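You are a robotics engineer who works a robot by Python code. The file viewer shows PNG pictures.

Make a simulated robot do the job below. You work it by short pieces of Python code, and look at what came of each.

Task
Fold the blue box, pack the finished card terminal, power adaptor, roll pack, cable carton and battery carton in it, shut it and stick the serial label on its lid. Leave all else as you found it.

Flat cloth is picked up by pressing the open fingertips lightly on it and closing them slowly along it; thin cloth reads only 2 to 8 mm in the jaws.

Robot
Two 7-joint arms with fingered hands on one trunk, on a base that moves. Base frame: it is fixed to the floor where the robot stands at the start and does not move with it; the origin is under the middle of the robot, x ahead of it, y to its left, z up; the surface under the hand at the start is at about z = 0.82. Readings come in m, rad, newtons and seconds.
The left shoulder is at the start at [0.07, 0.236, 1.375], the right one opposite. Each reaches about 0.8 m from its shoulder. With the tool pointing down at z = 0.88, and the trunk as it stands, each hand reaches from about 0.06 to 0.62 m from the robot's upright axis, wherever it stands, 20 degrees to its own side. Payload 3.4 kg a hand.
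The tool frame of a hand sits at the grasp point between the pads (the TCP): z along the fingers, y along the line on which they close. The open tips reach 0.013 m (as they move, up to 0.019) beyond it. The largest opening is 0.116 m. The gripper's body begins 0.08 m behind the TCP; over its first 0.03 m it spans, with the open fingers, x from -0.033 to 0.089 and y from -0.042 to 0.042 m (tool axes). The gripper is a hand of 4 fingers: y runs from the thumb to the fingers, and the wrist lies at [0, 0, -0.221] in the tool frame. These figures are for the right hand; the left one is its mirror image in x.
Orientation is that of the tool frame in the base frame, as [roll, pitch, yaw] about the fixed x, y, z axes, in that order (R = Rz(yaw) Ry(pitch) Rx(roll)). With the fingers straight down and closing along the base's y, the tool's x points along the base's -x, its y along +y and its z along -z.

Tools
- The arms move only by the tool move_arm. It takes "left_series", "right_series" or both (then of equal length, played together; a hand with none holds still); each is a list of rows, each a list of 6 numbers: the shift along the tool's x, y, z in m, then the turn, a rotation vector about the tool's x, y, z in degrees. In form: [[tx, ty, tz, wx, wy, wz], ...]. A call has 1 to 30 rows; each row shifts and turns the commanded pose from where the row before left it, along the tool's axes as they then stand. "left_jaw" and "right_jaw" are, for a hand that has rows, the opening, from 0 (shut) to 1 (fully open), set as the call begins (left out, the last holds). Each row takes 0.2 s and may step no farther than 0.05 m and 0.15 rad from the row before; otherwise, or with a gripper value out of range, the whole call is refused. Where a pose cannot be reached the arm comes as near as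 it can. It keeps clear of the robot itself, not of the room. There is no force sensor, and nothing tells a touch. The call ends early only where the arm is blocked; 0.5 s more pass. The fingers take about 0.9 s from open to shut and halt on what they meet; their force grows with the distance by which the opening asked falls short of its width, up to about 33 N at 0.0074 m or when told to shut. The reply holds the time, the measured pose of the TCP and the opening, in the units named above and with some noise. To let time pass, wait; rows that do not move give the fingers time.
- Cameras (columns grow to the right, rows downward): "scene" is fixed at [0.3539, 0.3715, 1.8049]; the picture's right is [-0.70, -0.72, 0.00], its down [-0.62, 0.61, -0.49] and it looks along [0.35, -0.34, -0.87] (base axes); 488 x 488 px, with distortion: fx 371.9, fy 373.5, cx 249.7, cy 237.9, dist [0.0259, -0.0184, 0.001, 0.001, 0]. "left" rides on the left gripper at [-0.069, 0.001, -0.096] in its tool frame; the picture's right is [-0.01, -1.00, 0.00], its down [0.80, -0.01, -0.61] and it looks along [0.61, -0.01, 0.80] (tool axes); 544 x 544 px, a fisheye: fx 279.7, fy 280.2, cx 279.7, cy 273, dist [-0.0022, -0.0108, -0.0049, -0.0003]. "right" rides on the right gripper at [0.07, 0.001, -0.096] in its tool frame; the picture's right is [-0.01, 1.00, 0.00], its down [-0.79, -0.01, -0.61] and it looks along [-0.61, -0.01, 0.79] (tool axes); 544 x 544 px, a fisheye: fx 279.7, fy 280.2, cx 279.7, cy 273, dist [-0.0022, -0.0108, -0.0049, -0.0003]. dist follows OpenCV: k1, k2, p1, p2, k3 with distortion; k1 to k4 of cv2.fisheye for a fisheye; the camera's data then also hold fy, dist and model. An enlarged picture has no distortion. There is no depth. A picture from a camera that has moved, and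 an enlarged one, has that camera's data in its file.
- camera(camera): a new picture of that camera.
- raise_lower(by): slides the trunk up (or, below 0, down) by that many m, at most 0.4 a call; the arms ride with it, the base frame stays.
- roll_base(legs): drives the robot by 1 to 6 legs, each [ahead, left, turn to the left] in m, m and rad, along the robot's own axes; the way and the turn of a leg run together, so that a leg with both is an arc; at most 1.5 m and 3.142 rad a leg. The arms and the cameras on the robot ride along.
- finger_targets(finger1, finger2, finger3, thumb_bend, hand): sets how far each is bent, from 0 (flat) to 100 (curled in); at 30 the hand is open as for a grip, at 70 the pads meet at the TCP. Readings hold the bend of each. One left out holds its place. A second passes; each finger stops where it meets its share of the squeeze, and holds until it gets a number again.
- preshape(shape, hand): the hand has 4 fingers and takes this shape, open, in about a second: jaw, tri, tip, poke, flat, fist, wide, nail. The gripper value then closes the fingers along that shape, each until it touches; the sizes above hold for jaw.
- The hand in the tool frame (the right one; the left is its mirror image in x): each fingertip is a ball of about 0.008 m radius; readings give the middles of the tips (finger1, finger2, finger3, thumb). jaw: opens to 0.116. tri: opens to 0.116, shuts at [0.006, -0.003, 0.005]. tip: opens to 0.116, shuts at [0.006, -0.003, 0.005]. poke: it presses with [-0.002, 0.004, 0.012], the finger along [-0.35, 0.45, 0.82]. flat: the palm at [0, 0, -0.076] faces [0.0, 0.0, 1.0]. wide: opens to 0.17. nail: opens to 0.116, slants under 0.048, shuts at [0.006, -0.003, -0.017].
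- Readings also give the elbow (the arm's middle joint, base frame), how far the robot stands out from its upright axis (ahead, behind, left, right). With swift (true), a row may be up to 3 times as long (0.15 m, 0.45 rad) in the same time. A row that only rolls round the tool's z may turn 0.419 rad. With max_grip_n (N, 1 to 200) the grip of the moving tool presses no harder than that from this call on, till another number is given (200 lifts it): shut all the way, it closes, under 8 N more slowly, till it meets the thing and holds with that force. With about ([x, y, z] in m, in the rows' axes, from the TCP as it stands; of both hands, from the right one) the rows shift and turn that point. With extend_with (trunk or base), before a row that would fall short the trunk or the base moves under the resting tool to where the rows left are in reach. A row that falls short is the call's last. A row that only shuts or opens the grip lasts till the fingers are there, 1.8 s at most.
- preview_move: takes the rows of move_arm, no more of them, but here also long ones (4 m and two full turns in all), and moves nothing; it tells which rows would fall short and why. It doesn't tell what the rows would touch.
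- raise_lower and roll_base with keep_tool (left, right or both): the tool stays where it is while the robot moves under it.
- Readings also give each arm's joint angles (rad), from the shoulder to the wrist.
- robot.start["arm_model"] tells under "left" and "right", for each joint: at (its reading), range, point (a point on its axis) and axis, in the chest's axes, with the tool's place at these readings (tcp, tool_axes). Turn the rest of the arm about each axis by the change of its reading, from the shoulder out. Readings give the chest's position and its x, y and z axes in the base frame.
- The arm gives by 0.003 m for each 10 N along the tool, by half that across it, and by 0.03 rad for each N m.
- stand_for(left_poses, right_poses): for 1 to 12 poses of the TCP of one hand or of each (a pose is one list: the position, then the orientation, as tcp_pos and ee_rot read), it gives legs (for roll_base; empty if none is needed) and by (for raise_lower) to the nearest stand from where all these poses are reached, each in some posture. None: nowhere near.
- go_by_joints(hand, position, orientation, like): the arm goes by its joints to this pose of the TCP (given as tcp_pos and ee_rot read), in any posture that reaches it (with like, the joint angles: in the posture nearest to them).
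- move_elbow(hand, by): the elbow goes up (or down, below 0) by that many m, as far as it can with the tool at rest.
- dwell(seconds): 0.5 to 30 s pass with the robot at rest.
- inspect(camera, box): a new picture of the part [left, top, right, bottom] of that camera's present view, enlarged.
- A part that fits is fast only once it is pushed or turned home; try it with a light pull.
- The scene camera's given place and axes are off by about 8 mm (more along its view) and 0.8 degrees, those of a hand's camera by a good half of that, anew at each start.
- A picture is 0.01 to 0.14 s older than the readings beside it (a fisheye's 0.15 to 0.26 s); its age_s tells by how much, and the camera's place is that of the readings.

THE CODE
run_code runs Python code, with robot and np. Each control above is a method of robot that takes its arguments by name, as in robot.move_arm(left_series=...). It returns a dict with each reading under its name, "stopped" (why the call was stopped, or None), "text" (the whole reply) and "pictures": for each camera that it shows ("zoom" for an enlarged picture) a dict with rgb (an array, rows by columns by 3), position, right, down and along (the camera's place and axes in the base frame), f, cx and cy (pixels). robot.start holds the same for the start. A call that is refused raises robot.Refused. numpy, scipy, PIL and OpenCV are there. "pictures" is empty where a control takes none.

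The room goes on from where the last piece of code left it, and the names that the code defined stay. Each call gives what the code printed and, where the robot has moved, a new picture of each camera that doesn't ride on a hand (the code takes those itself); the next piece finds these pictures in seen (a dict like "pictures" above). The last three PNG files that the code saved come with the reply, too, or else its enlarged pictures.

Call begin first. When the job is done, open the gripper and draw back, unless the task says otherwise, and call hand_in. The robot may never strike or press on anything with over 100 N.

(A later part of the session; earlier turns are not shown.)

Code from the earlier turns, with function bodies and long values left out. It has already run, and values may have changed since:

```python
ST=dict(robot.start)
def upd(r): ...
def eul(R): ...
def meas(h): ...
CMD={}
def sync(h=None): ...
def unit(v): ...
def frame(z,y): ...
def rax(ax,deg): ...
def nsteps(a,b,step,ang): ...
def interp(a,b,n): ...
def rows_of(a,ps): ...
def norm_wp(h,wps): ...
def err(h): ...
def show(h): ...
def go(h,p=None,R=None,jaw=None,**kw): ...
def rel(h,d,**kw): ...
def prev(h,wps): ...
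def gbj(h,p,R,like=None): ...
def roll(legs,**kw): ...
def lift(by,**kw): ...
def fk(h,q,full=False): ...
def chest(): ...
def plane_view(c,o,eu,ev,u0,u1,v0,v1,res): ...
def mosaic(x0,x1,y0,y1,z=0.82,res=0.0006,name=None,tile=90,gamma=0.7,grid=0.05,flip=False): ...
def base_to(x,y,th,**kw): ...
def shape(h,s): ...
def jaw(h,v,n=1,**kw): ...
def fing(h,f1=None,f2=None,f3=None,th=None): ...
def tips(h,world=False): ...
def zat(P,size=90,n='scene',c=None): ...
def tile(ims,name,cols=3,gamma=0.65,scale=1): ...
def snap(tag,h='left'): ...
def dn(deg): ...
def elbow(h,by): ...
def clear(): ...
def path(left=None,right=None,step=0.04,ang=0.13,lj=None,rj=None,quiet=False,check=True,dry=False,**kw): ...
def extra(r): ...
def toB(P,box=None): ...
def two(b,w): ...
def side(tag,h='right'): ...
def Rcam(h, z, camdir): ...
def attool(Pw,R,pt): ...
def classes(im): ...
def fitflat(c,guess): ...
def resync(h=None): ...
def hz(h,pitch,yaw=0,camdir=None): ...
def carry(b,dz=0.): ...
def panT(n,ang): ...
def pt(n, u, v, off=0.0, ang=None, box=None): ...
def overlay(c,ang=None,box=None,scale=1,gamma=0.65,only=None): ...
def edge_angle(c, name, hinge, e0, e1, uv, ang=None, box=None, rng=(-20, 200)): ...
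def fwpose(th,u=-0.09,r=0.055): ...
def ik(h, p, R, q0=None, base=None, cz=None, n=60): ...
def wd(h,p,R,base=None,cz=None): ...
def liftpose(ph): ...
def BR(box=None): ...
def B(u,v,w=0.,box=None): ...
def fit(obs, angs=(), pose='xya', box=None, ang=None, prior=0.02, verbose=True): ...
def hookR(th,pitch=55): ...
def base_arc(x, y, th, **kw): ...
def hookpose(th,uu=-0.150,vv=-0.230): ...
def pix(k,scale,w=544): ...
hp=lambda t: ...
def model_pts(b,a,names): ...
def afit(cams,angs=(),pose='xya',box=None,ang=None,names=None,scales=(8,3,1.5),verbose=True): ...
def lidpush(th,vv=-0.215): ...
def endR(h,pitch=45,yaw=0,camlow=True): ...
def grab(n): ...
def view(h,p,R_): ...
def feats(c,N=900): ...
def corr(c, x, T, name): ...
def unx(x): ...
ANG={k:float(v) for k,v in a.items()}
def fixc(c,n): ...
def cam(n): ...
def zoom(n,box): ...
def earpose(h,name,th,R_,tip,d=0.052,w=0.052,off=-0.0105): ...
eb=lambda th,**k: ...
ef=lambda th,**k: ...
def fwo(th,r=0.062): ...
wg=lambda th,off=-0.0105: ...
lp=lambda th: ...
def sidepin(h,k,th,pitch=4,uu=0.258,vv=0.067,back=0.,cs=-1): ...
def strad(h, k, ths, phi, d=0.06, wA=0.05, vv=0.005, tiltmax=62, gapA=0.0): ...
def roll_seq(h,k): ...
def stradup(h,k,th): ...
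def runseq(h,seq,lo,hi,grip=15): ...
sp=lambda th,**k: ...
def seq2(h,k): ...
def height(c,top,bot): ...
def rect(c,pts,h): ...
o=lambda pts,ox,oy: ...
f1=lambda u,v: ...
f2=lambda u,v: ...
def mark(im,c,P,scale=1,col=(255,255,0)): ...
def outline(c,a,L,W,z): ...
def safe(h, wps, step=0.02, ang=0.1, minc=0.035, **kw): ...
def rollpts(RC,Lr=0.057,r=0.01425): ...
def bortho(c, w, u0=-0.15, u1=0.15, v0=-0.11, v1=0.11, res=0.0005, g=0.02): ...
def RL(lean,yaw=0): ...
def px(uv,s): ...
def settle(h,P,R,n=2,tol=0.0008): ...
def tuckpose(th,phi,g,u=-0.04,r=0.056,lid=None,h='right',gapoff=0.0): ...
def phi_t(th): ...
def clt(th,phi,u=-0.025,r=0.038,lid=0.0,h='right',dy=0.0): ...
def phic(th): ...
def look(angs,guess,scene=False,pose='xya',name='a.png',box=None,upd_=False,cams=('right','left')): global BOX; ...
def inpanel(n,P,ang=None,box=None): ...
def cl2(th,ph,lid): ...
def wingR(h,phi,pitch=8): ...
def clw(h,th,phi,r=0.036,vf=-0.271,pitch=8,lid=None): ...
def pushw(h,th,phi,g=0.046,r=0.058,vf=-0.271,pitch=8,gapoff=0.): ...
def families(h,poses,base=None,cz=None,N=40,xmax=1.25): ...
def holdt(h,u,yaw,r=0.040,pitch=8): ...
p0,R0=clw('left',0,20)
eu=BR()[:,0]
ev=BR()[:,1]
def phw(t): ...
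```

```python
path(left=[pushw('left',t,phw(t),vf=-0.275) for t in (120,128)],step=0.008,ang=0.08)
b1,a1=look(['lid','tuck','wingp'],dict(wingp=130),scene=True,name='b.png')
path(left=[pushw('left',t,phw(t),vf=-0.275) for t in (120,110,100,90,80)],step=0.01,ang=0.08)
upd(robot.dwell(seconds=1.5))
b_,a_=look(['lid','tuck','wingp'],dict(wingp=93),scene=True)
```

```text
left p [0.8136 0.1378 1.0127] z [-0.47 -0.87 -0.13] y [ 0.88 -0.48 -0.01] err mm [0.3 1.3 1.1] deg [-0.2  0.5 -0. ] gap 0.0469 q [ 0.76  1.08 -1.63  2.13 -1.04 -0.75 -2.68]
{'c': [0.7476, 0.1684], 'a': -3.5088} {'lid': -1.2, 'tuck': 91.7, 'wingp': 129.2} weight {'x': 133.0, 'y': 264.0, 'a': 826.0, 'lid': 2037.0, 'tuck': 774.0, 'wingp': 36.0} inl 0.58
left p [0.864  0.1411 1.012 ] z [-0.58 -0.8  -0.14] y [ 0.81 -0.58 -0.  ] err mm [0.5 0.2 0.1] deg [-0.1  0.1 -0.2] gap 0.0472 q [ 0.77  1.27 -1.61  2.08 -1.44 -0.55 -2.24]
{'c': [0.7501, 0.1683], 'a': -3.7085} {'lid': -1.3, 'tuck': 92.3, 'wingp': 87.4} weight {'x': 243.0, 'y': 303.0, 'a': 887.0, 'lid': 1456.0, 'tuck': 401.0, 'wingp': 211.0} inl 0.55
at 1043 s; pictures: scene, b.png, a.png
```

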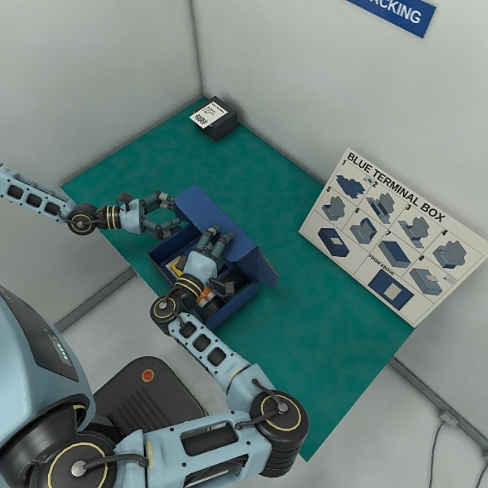

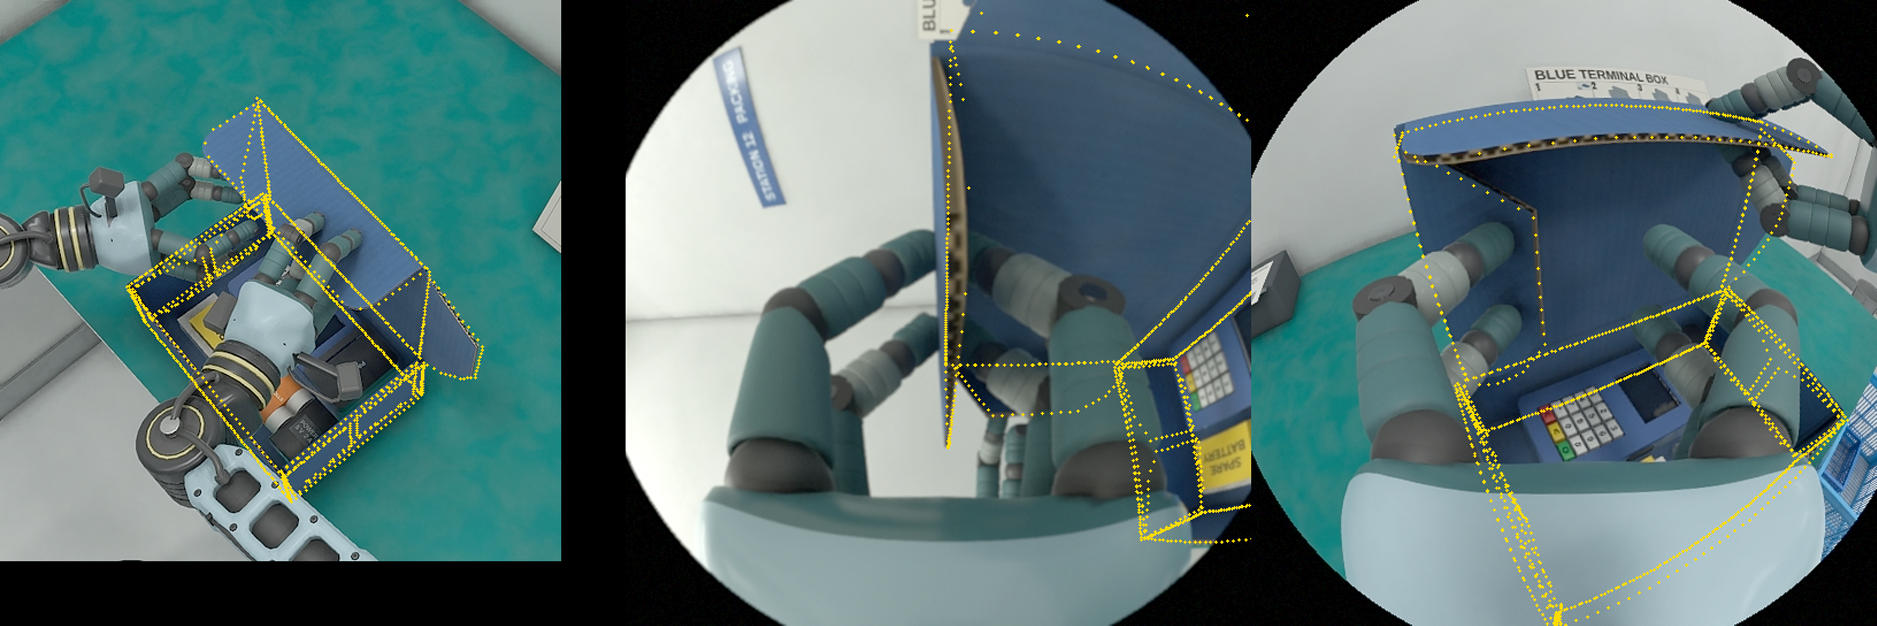

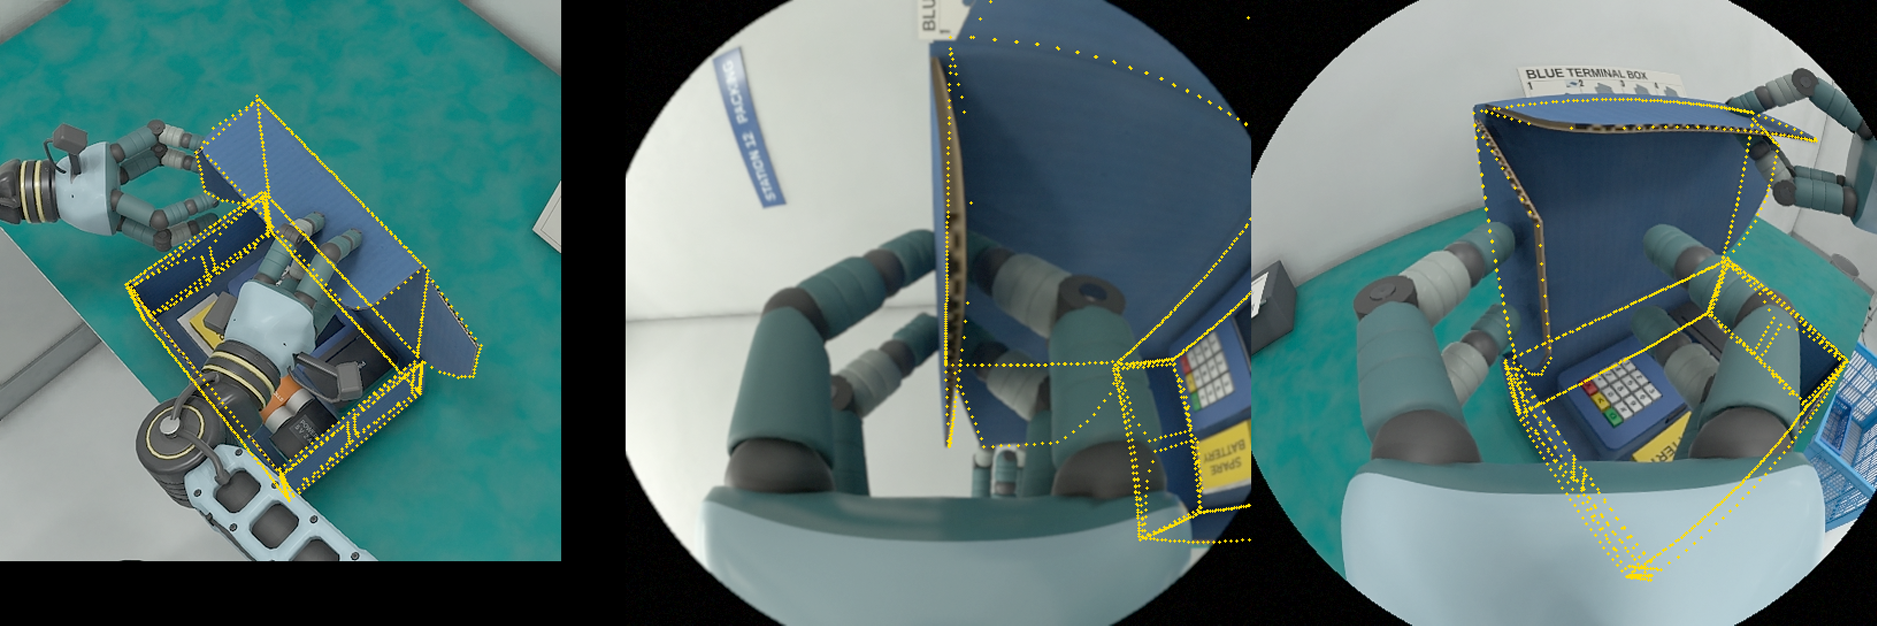

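```python
path(left=[pushw('left',t,phw(t),vf=-0.275) for t in (70,)],step=0.01,ang=0.08,quiet=True)
b1,a1=look(['lid','tuck','wingp'],dict(wingp=85),scene=True,name='b.png')
path(left=[pushw('left',t,phw(t),vf=-0.275) for t in (80,90,100,110,120,129,136)],step=0.01,ang=0.08)
b1,a1=look(['lid','tuck','wingp'],dict(wingp=137),scene=True,name='b.png')
path(left=[pushw('left',t,phw(t),vf=-0.275) for t in (129,120,110,100,90,80,72)],step=0.01,ang=0.08)
upd(robot.dwell(seconds=1.5))
b_,a_=look(['lid','tuck','wingp'],dict(wingp=92),scene=True)
```

```text
{'c': [0.7507, 0.1683], 'a': -3.7649} {'lid': -1.3, 'tuck': 92.5, 'wingp': 87.2} weight {'x': 237.0, 'y': 309.0, 'a': 954.0, 'lid': 1321.0, 'tuck': 356.0, 'wingp': 188.0} inl 0.54
left p [0.8074 0.1325 1.0133] z [-0.45 -0.88 -0.14] y [ 0.89 -0.46 -0.  ] err mm [1.6 0.5 2. ] deg [0.1 0.2 0.2] gap 0.0476 q [ 0.74  1.05 -1.59  2.12 -0.98 -0.77 -2.74]
{'c': [0.7485, 0.1683], 'a': -3.5672} {'lid': -0.1, 'tuck': 90.0, 'wingp': 141.1} weight {'x': 82.0, 'y': 250.0, 'a': 941.0, 'lid': 2424.0, 'tuck': 909.0, 'wingp': 2.0} inl 0.61
left p [0.8703 0.1383 1.0118] z [-0.59 -0.79 -0.13] y [ 0.8 -0.6 -0. ] err mm [-1.   0.6  0.1] deg [-0.1  0.4 -0.1] gap 0.0472 q [ 0.74  1.29 -1.57  2.06 -1.54 -0.52 -2.13]
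{'c': [0.7506, 0.1683], 'a': -3.8392} {'lid': -1.4, 'tuck': 91.6, 'wingp': 96.3} weight {'x': 171.0, 'y': 288.0, 'a': 877.0, 'lid': 1463.0, 'tuck': 487.0, 'wingp': 89.0} inl 0.51
at 1051 s; pictures: scene, b.png, a.png
```

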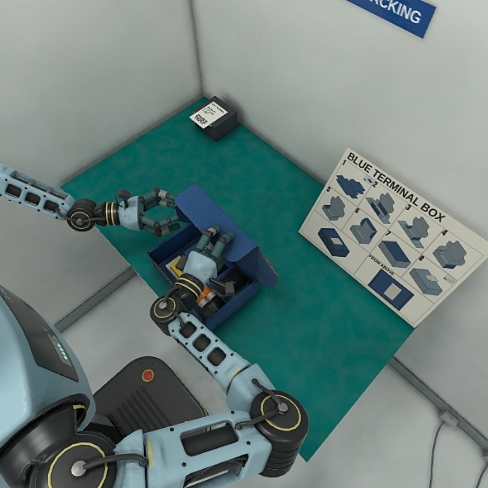

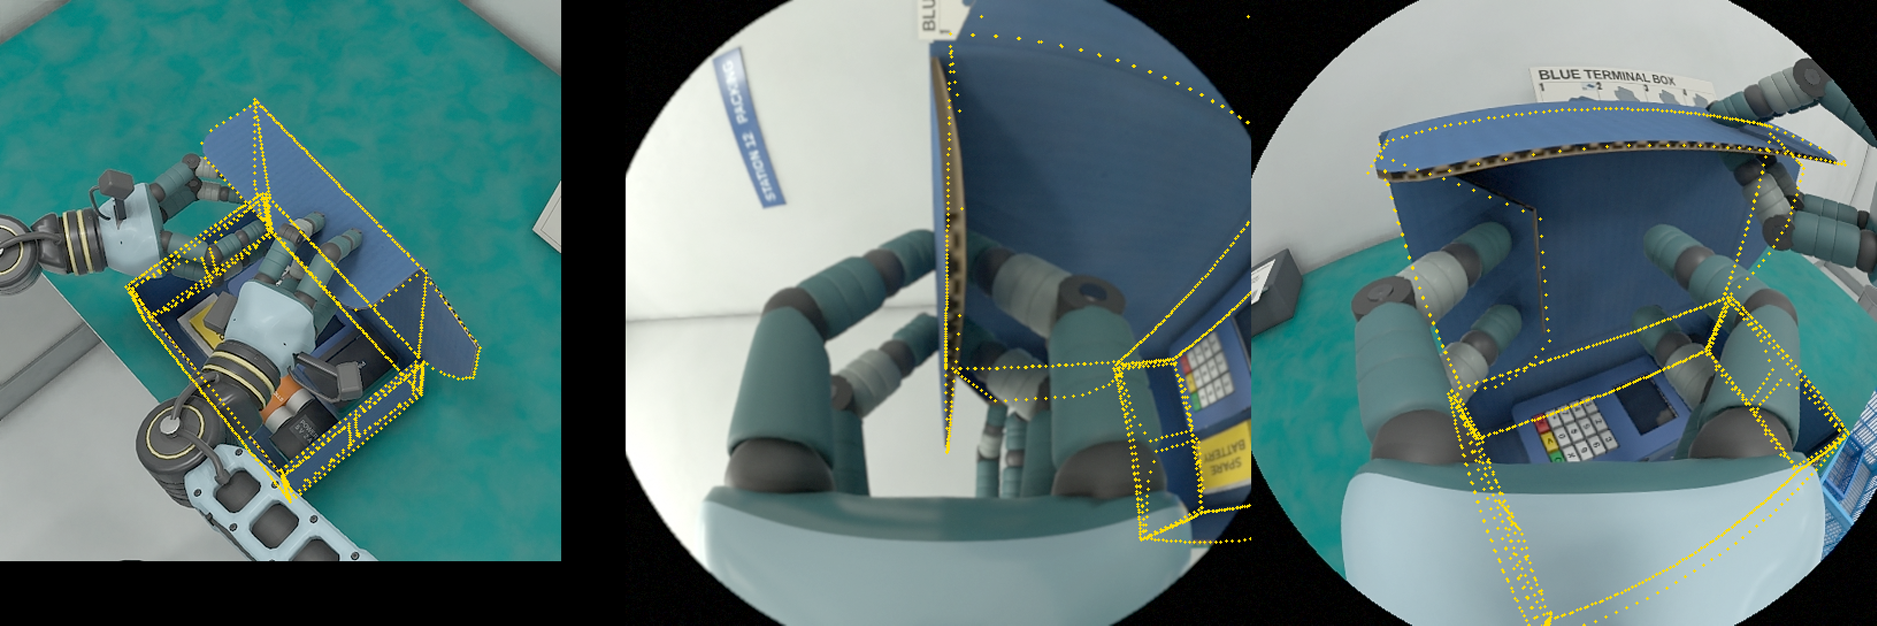

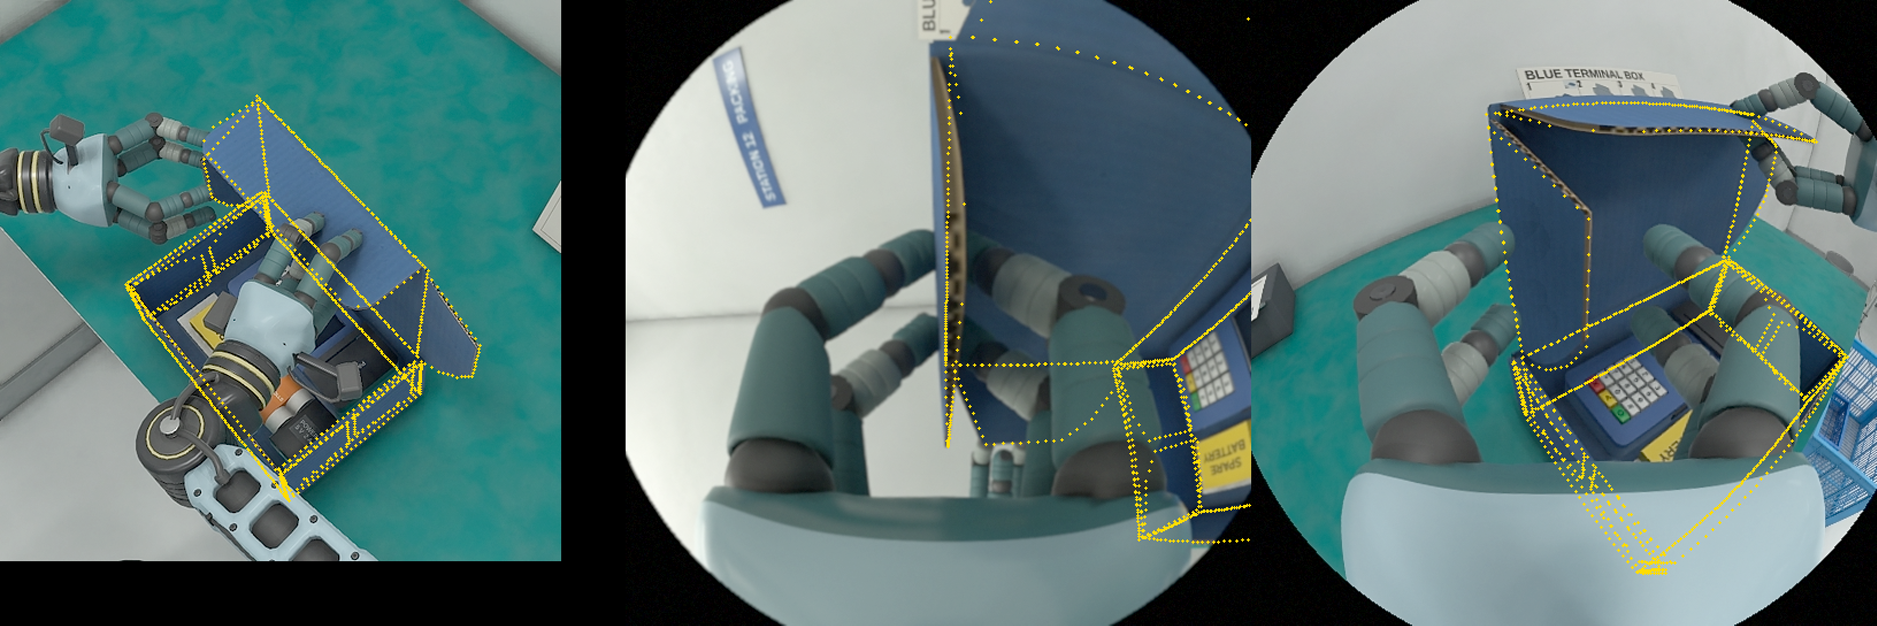

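```python
ANG.update(wingp=95,tuck=92,lid=-1.5)
p_,R_=CMD['left'];go('left',p_-0.05*R_[:,2]+[0.01,0,0],R_,step=0.02,quiet=True)
jaw('right',0.35,3)
p_,R_=CMD['right'];go('right',p_-0.07*R_[:,2],R_,step=0.02,quiet=True)
p0,R0=clw('right',0,20)
W=[(B(-0.17,0.03,0.225),BR()@hz('right',10,35,camdir=[-1,0,0.8])),(B(-0.235,-0.02,0.20),wingR('right',35)),(p0-0.075*R0[:,2],R0)]
path(right=W,step=0.03)
PS=[clw('right',0,22)]+[clw('right',t,t+30) for t in (0,15,30,45,65)]+[pushw('right',t,phw(t)) for t in (60,90,135)]
path(right=PS,dry=True)
ph_,Rh=holdt('left',0.03,-22,pitch=3)
path(left=[(B(0.13,0.05,0.235),BR()@hz('left',5,-27,camdir=[1,0,0.7])),(ph_-0.065*Rh[:,2],Rh)],step=0.03,lj=0.3)
b_,a_=look(['lid','tuck','wingp','wingm'],{},scene=True)
```

```text
right p [0.5102 0.1159 1.0141] z [ 0.91 -0.39 -0.14] y [-0.4  -0.92 -0.01] err mm [-0.4  2.7 -0.8] deg [ 0.4 -0.1  0. ] gap 0.0409 q [ 1.43  1.11 -2.22  1.56 -2.58 -0.86 -0.94]
in reach
left p [0.804  0.1704 1.0714] z [-0.43 -0.9  -0.05] y [ 0.02  0.05 -1.  ] err mm [ 0.4  0.7 -0.9] deg [-0.  -0.   0.1] gap 0.0342 q [ 0.71  1.14 -1.59  2.35 -1.   -0.91 -1.26]
{'c': [0.7511, 0.1685], 'a': -3.5106} {'lid': -1.6, 'tuck': 88.2, 'wingp': 95.2, 'wingm': 2.7} weight {'x': 242.0, 'y': 553.0, 'a': 1666.0, 'lid': 1608.0, 'tuck': 42.0, 'wingp': 211.0, 'wingm': 103.0} inl 0.48
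at 1063 s; pictures: scene, a.png
```

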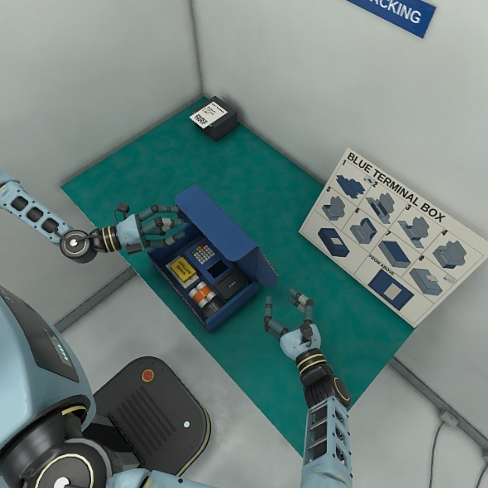

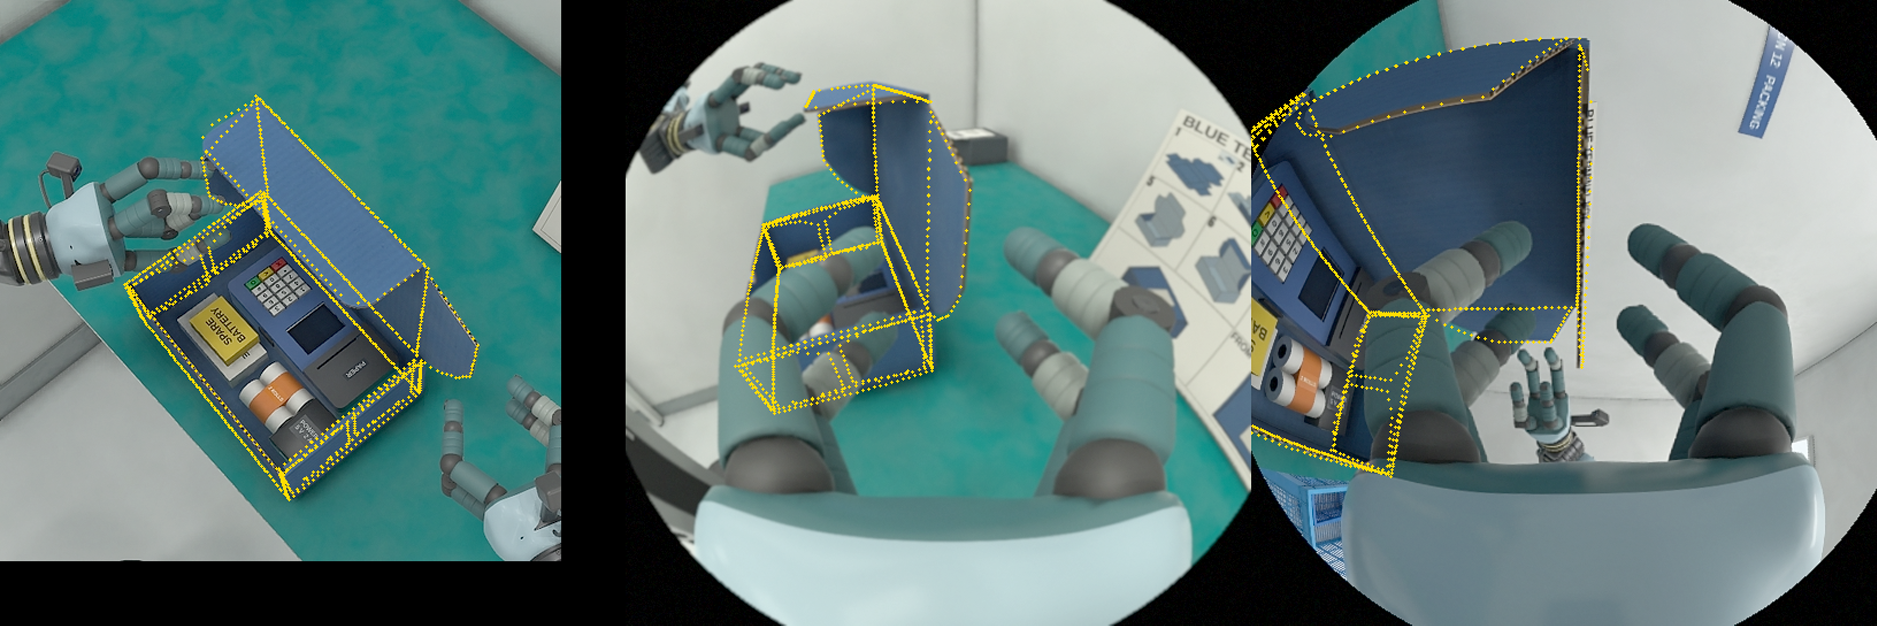

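```python
BOX=dict(c=np.array([0.7500,0.1683]),a=-3.55);ANG.update(lid=-1.6,tuck=91,wingm=1)
ph_,Rh=holdt('left',0.03,-22,r=0.042,pitch=3)
go('left',ph_,Rh,step=0.015)
jaw('left',0.0,1,max_grip_n=200);jaw('left',0.0,1)
p0,R0=clw('right',1,20);eu=BR()[:,0];ev=BR()[:,1]
path(right=[(p0-0.05*eu+0.006*ev,R0),(p0+0.002*ev,R0)],step=0.012)
jaw('right',0.0,1,max_grip_n=30);jaw('right',0.0,1)
path(right=[clw('right',t,ph) for t,ph in ((4,26),(9,36),(15,44),(22,51),(29,58),(36,65))],step=0.01,ang=0.08)
show('left')
b_,a_=look(['lid','tuck','wingm'],dict(wingm=33),scene=True)
```

```text
left p [0.7796 0.1125 1.0706] z [-0.44 -0.9  -0.05] y [ 0.02  0.05 -1.  ] err mm [ 1.1 -0.2  0.9] deg [-0.1  0.  -0.3] gap 0.0342 q [ 0.79  0.98 -1.52  2.17 -0.86 -0.83 -1.3 ]
right p [0.5807 0.0882 1.0037] z [ 0.91 -0.39 -0.14] y [-0.4  -0.92 -0.01] err mm [-0.8  1.6 -0.7] deg [ 0.4 -0.1  0. ] gap 0.0409 q [ 1.35  0.93 -2.11  1.52 -2.47 -0.72 -1.01]
right p [0.5944 0.1095 1.0035] z [ 0.37 -0.92 -0.15] y [-0.93 -0.37  0.  ] err mm [ 2.2  2.3 -2.2] deg [0.5 0.4 0.5] gap 0.0011 q [ 0.74  0.96 -1.58  2.05 -0.89 -0.85 -2.8 ]
left p [0.7791 0.1121 1.071 ] z [-0.44 -0.9  -0.05] y [ 0.02  0.05 -1.  ] err mm [ 0.6 -0.6  1.3] deg [-0.1  0.1 -0.4] gap 0.0012 q [ 0.79  0.97 -1.52  2.17 -0.86 -0.83 -1.3 ]
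{'c': [0.7478, 0.1681], 'a': -3.3277} {'lid': -1.5, 'tuck': 91.7, 'wingm': 42.5} weight {'x': 290.0, 'y': 367.0, 'a': 780.0, 'lid': 1135.0, 'tuck': 298.0, 'wingm': 103.0} inl 0.49
at 1075 s; pictures: scene, a.png
```

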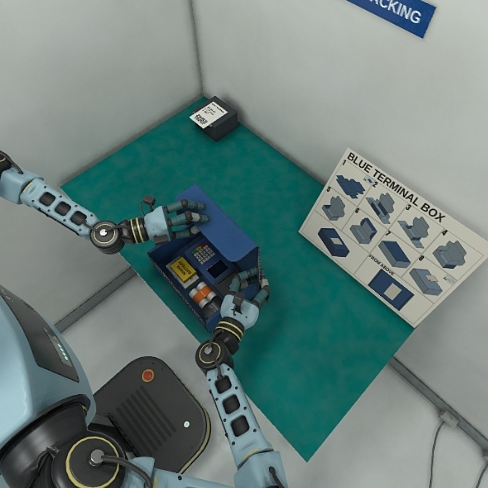

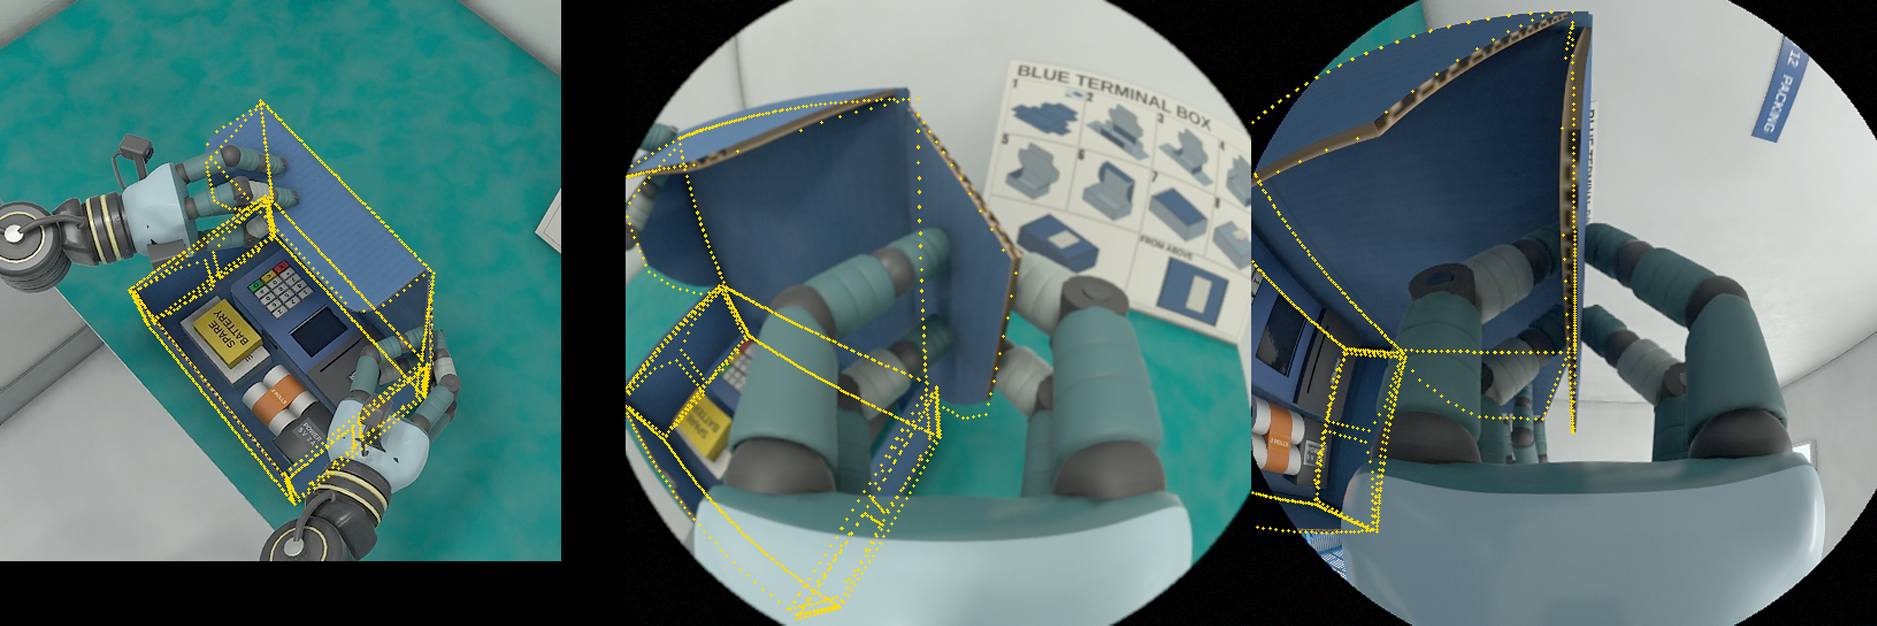

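```python
path(right=[clw('right',t,ph) for t,ph in ((43,72),(50,78),(57,83),(64,87))],step=0.01,ang=0.08)
b1,a1=look(['lid','tuck','wingm'],dict(wingm=64),name='b.png',scene=True)
path(right=[clw('right',t,ph) for t,ph in ((57,77),(50,66),(43,55))],step=0.01,ang=0.08)
jaw('right',0.4,4)
b_,a_=look(['lid','tuck','wingm'],dict(wingm=40),scene=True)
```

```text
right p [0.6087 0.1195 1.0052] z [-0.01 -0.99 -0.14] y [-1.    0.01  0.01] err mm [ 0.6  1.6 -1.2] deg [0.2 0.4 0.2] gap 0.0007 q [ 0.65  0.66 -1.55  2.   -0.78 -1.4  -3.  ]
{'c': [0.748, 0.1685], 'a': -3.6719} {'lid': -1.3, 'tuck': 91.4, 'wingm': 64.9} weight {'x': 328.0, 'y': 337.0, 'a': 607.0, 'lid': 1730.0, 'tuck': 478.0, 'wingm': 132.0} inl 0.53
right p [0.5954 0.1103 1.0047] z [ 0.51 -0.85 -0.15] y [-0.86 -0.52 -0.  ] err mm [ 0.9  0.3 -1.3] deg [ 0.5 -0.  -0.3] gap 0.0 q [ 0.78  1.03 -1.6   2.02 -1.05 -0.64 -2.63]
{'c': [0.7484, 0.1679], 'a': -3.3782} {'lid': -1.1, 'tuck': 91.9, 'wingm': 38.4} weight {'x': 277.0, 'y': 390.0, 'a': 832.0, 'lid': 1392.0, 'tuck': 370.0, 'wingm': 120.0} inl 0.54
at 1081 s; pictures: scene, b.png, a.png
```

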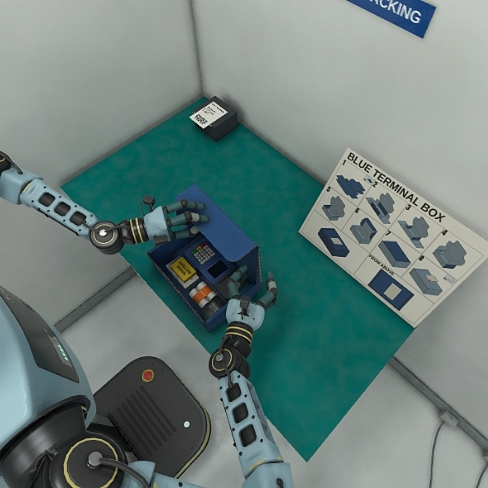

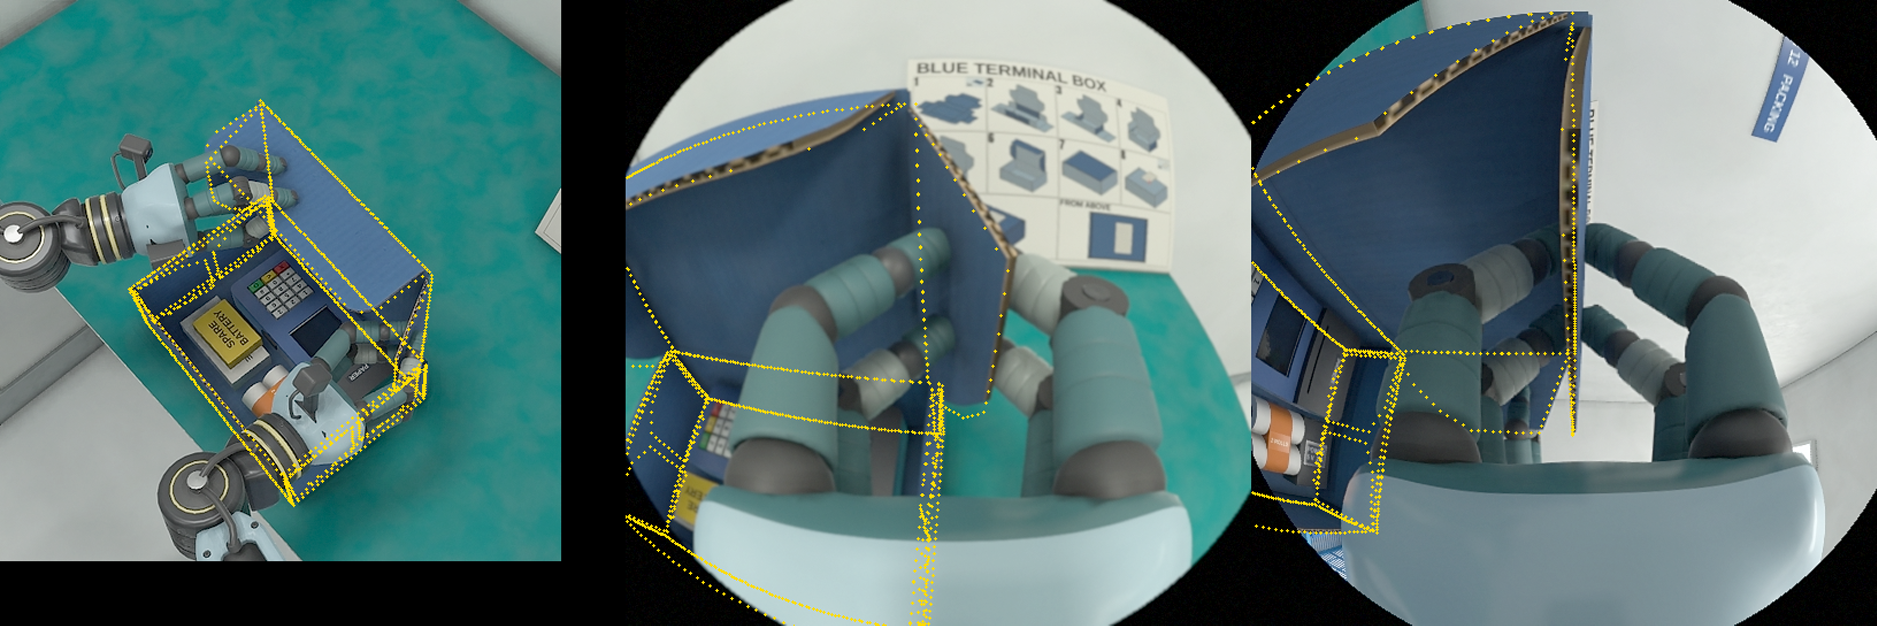

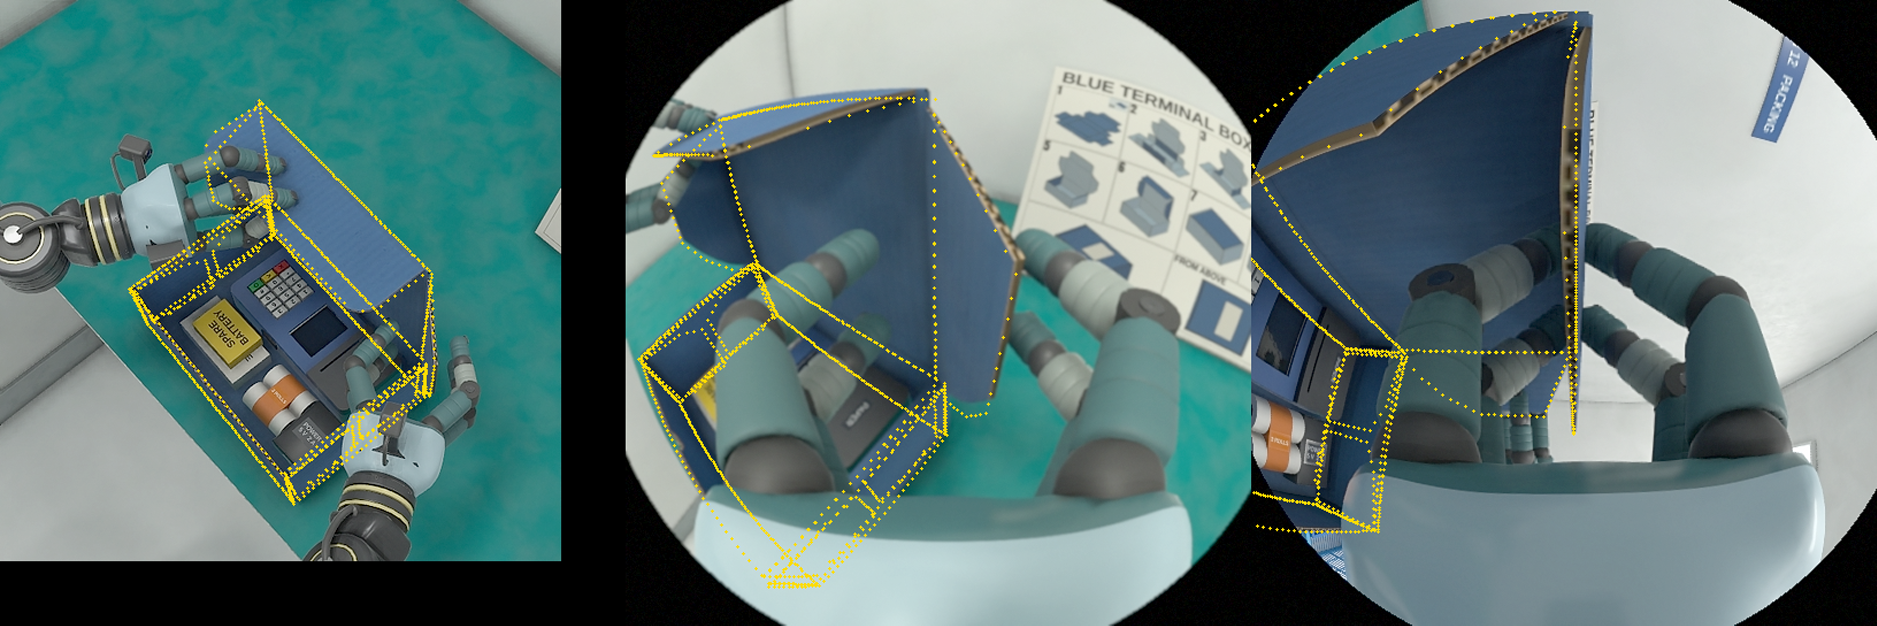

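```python
BOX=dict(c=np.array([0.7485,0.1682]),a=-3.45);ANG.update(lid=-1.3,wingm=38)
def phw(t): return float(np.interp(t,[40,135],[50,60]))
path(right=[pushw('right',38,phw(38),gapoff=0.005)]+[pushw('right',t,phw(t),vf=-0.275) for t in (42,52,62,72,82,92,102,112,121,129)],step=0.01,ang=0.08)
show('left')
b1,a1=look(['lid','tuck','wingm'],dict(wingm=130),scene=True,name='b.png')
path(right=[pushw('right',t,phw(t),vf=-0.275) for t in (120,110,100,90,80,70)],step=0.01,ang=0.08)
upd(robot.dwell(seconds=1.5))
b_,a_=look(['lid','tuck','wingm'],dict(wingm=88),scene=True)
```

```text
right p [0.6778 0.1484 1.0098] z [ 0.45 -0.88 -0.14] y [-0.89 -0.45 -0.01] err mm [-0.5  1.3 -1.6] deg [ 0.1 -0.4 -0.1] gap 0.0464 q [ 0.74  0.78 -1.64  2.09 -0.85 -0.95 -2.95]
left p [0.7795 0.1129 1.0711] z [-0.43 -0.9  -0.05] y [ 0.02  0.05 -1.  ] err mm [1.  0.2 1.4] deg [-0.1 -0.1 -0.2] gap 0.0 q [ 0.79  0.98 -1.52  2.17 -0.86 -0.83 -1.3 ]
{'c': [0.7485, 0.1681], 'a': -3.5842} {'lid': -1.2, 'tuck': 92.0, 'wingm': 135.1} weight {'x': 255.0, 'y': 281.0, 'a': 509.0, 'lid': 1778.0, 'tuck': 683.0, 'wingm': 7.0} inl 0.60
right p [0.6188 0.1545 1.0114] z [ 0.54 -0.83 -0.15] y [-0.84 -0.55 -0.  ] err mm [0.3 0.6 0. ] deg [ 0.5  0.1 -0.3] gap 0.0463 q [ 0.75  1.04 -1.64  2.15 -1.03 -0.72 -2.74]
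{'c': [0.7484, 0.1679], 'a': -3.2332} {'lid': -1.1, 'tuck': 91.8, 'wingm': 85.8} weight {'x': 373.0, 'y': 392.0, 'a': 813.0, 'lid': 1405.0, 'tuck': 371.0, 'wingm': 190.0} inl 0.54
at 1089 s; pictures: scene, b.png, a.png
```

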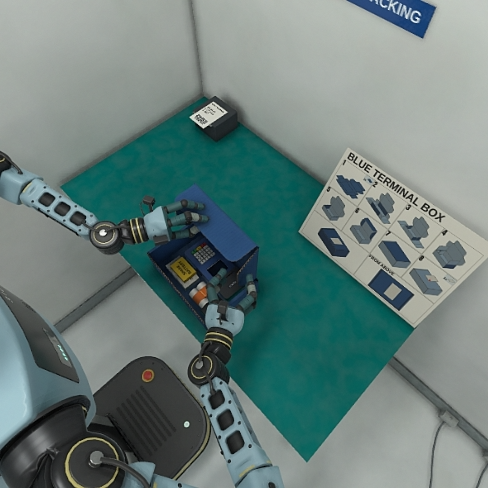

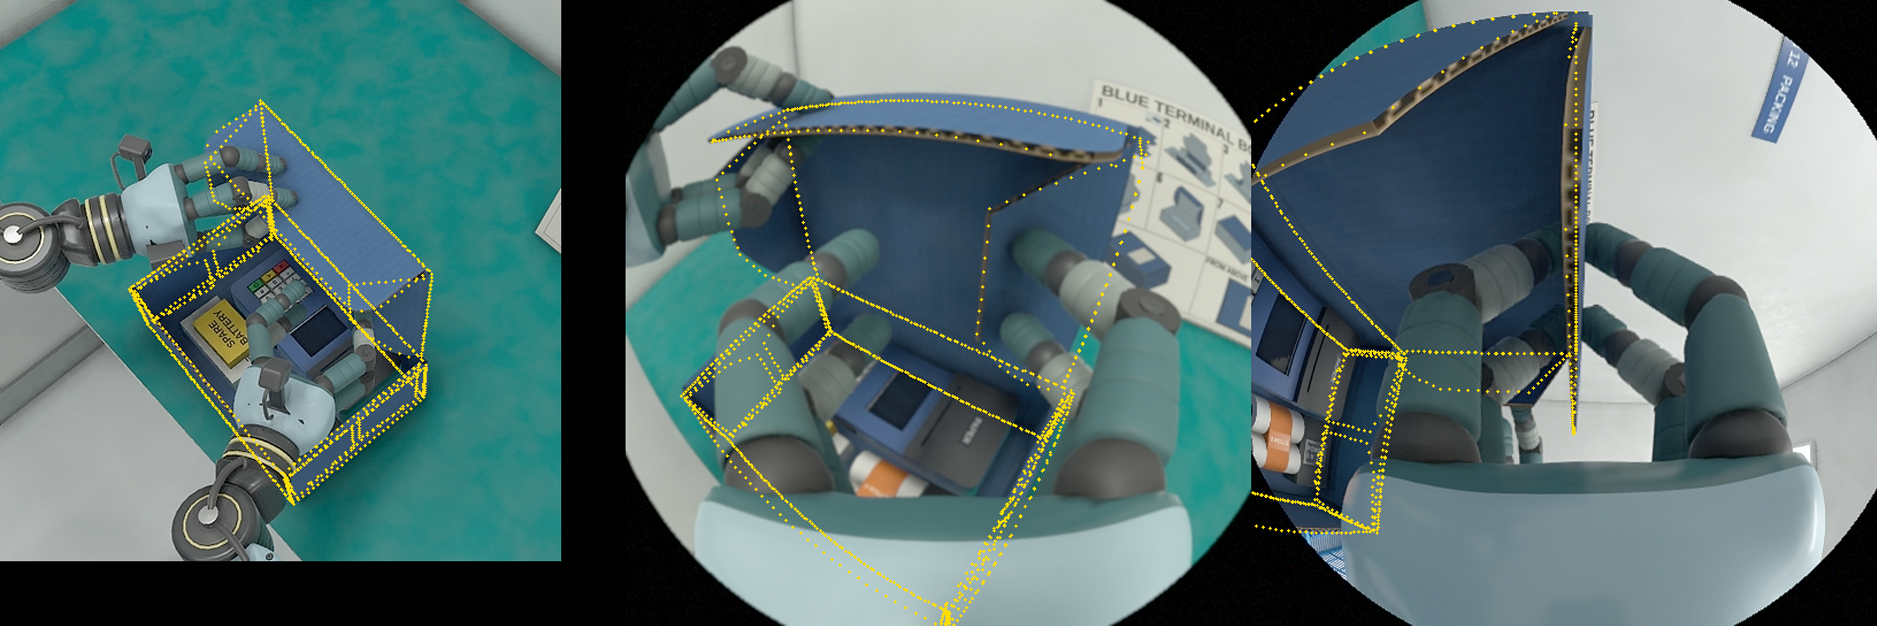

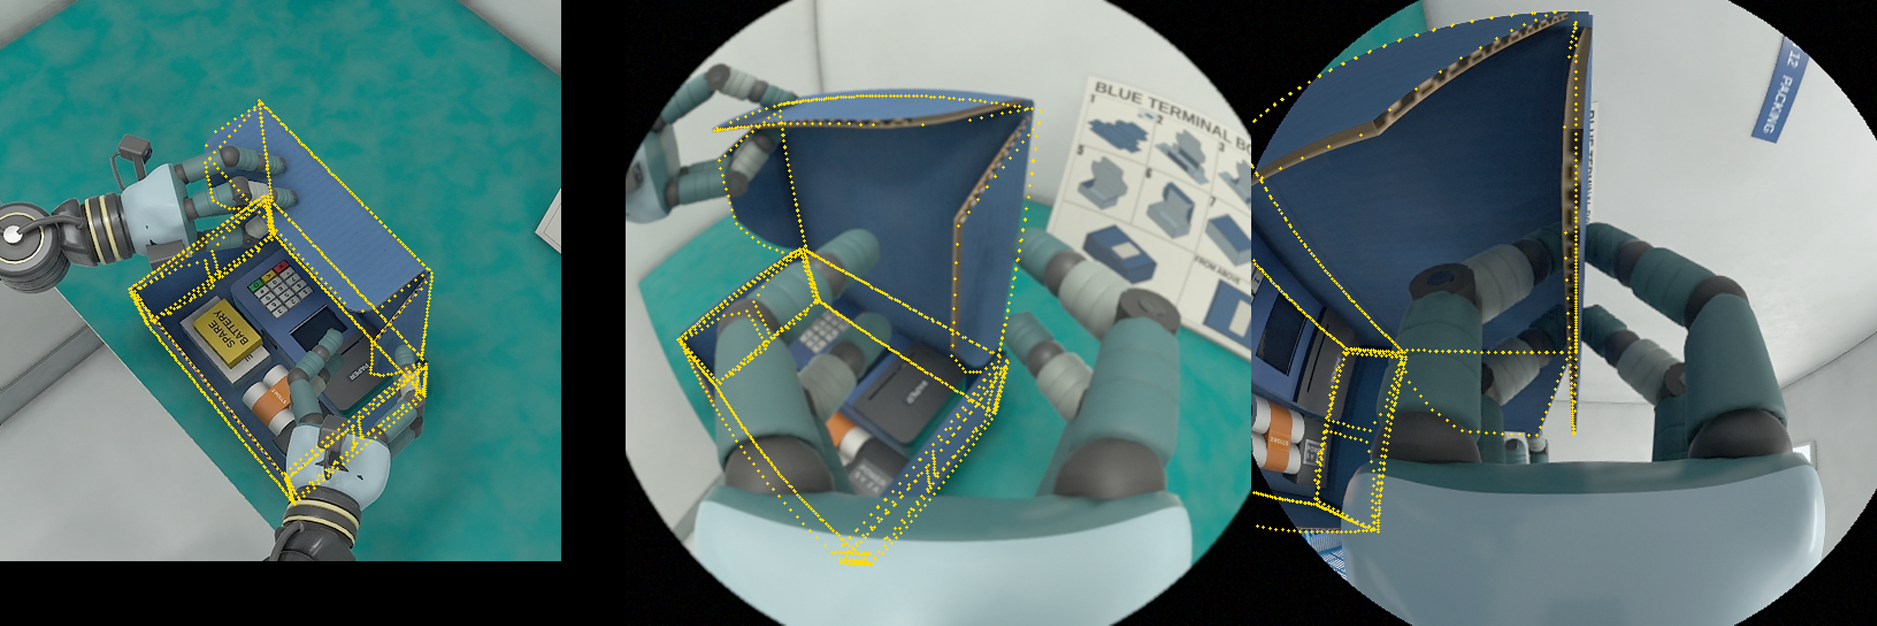

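```python
path(right=[pushw('right',t,phw(t),vf=-0.275) for t in (80,90,100,110,120,128,133.5)],step=0.01,ang=0.08)
upd(robot.dwell(seconds=0.5))
path(right=[pushw('right',t,phw(t),vf=-0.275) for t in (128,120,110,100,90,80,72)],step=0.01,ang=0.08,quiet=True)
p_,R_=CMD['right'];go('right',p_-0.05*R_[:,2],R_,step=0.02,quiet=True,jaw=0.9)
Rv=wingR('right',75,pitch=0);pv=attool(B(-0.1225,0.13,0.24),Rv,[0.07,0,-0.096]);print(toB(pv))
go('right',pv,Rv,step=0.02)
cr=cam('right');zr=zat(pt('wingm',-0.15,-0.25),260,'right',cr)
b_,a_=afit([zr],['wingm'],'xy',ang=dict(ANG,wingm=91))
tile([zr,overlay(zr,a_,b_,gamma=1)],'a.png',2,0.65,1.5)
```

```text
right p [0.6826 0.1433 1.0107] z [ 0.44 -0.89 -0.14] y [-0.9  -0.45 -0.01] err mm [ 0.4 -0.9 -0.5] deg [ 0.3 -0.4 -0.2] gap 0.0466 q [ 0.73  0.76 -1.61  2.07 -0.83 -0.96 -2.97]
[-0.0977  0.0373  0.17  ]
right p [0.6562 0.2126 0.9896] z [ 0.2  -0.98 -0.  ] y [-0.98 -0.2   0.  ] err mm [ 2.9  1.3 -1.4] deg [ 0.1  0.2 -0.1] gap 0.1043 q [ 0.46  0.65 -1.67  2.03 -1.2  -1.37 -2.93]
{'c': [0.7409, 0.1384], 'a': -3.45} {'wingm': 101.1} weight {'x': 167.0, 'y': 2.0, 'wingm': 194.0} inl 0.38
at 1097 s; pictures: scene, a.png
```

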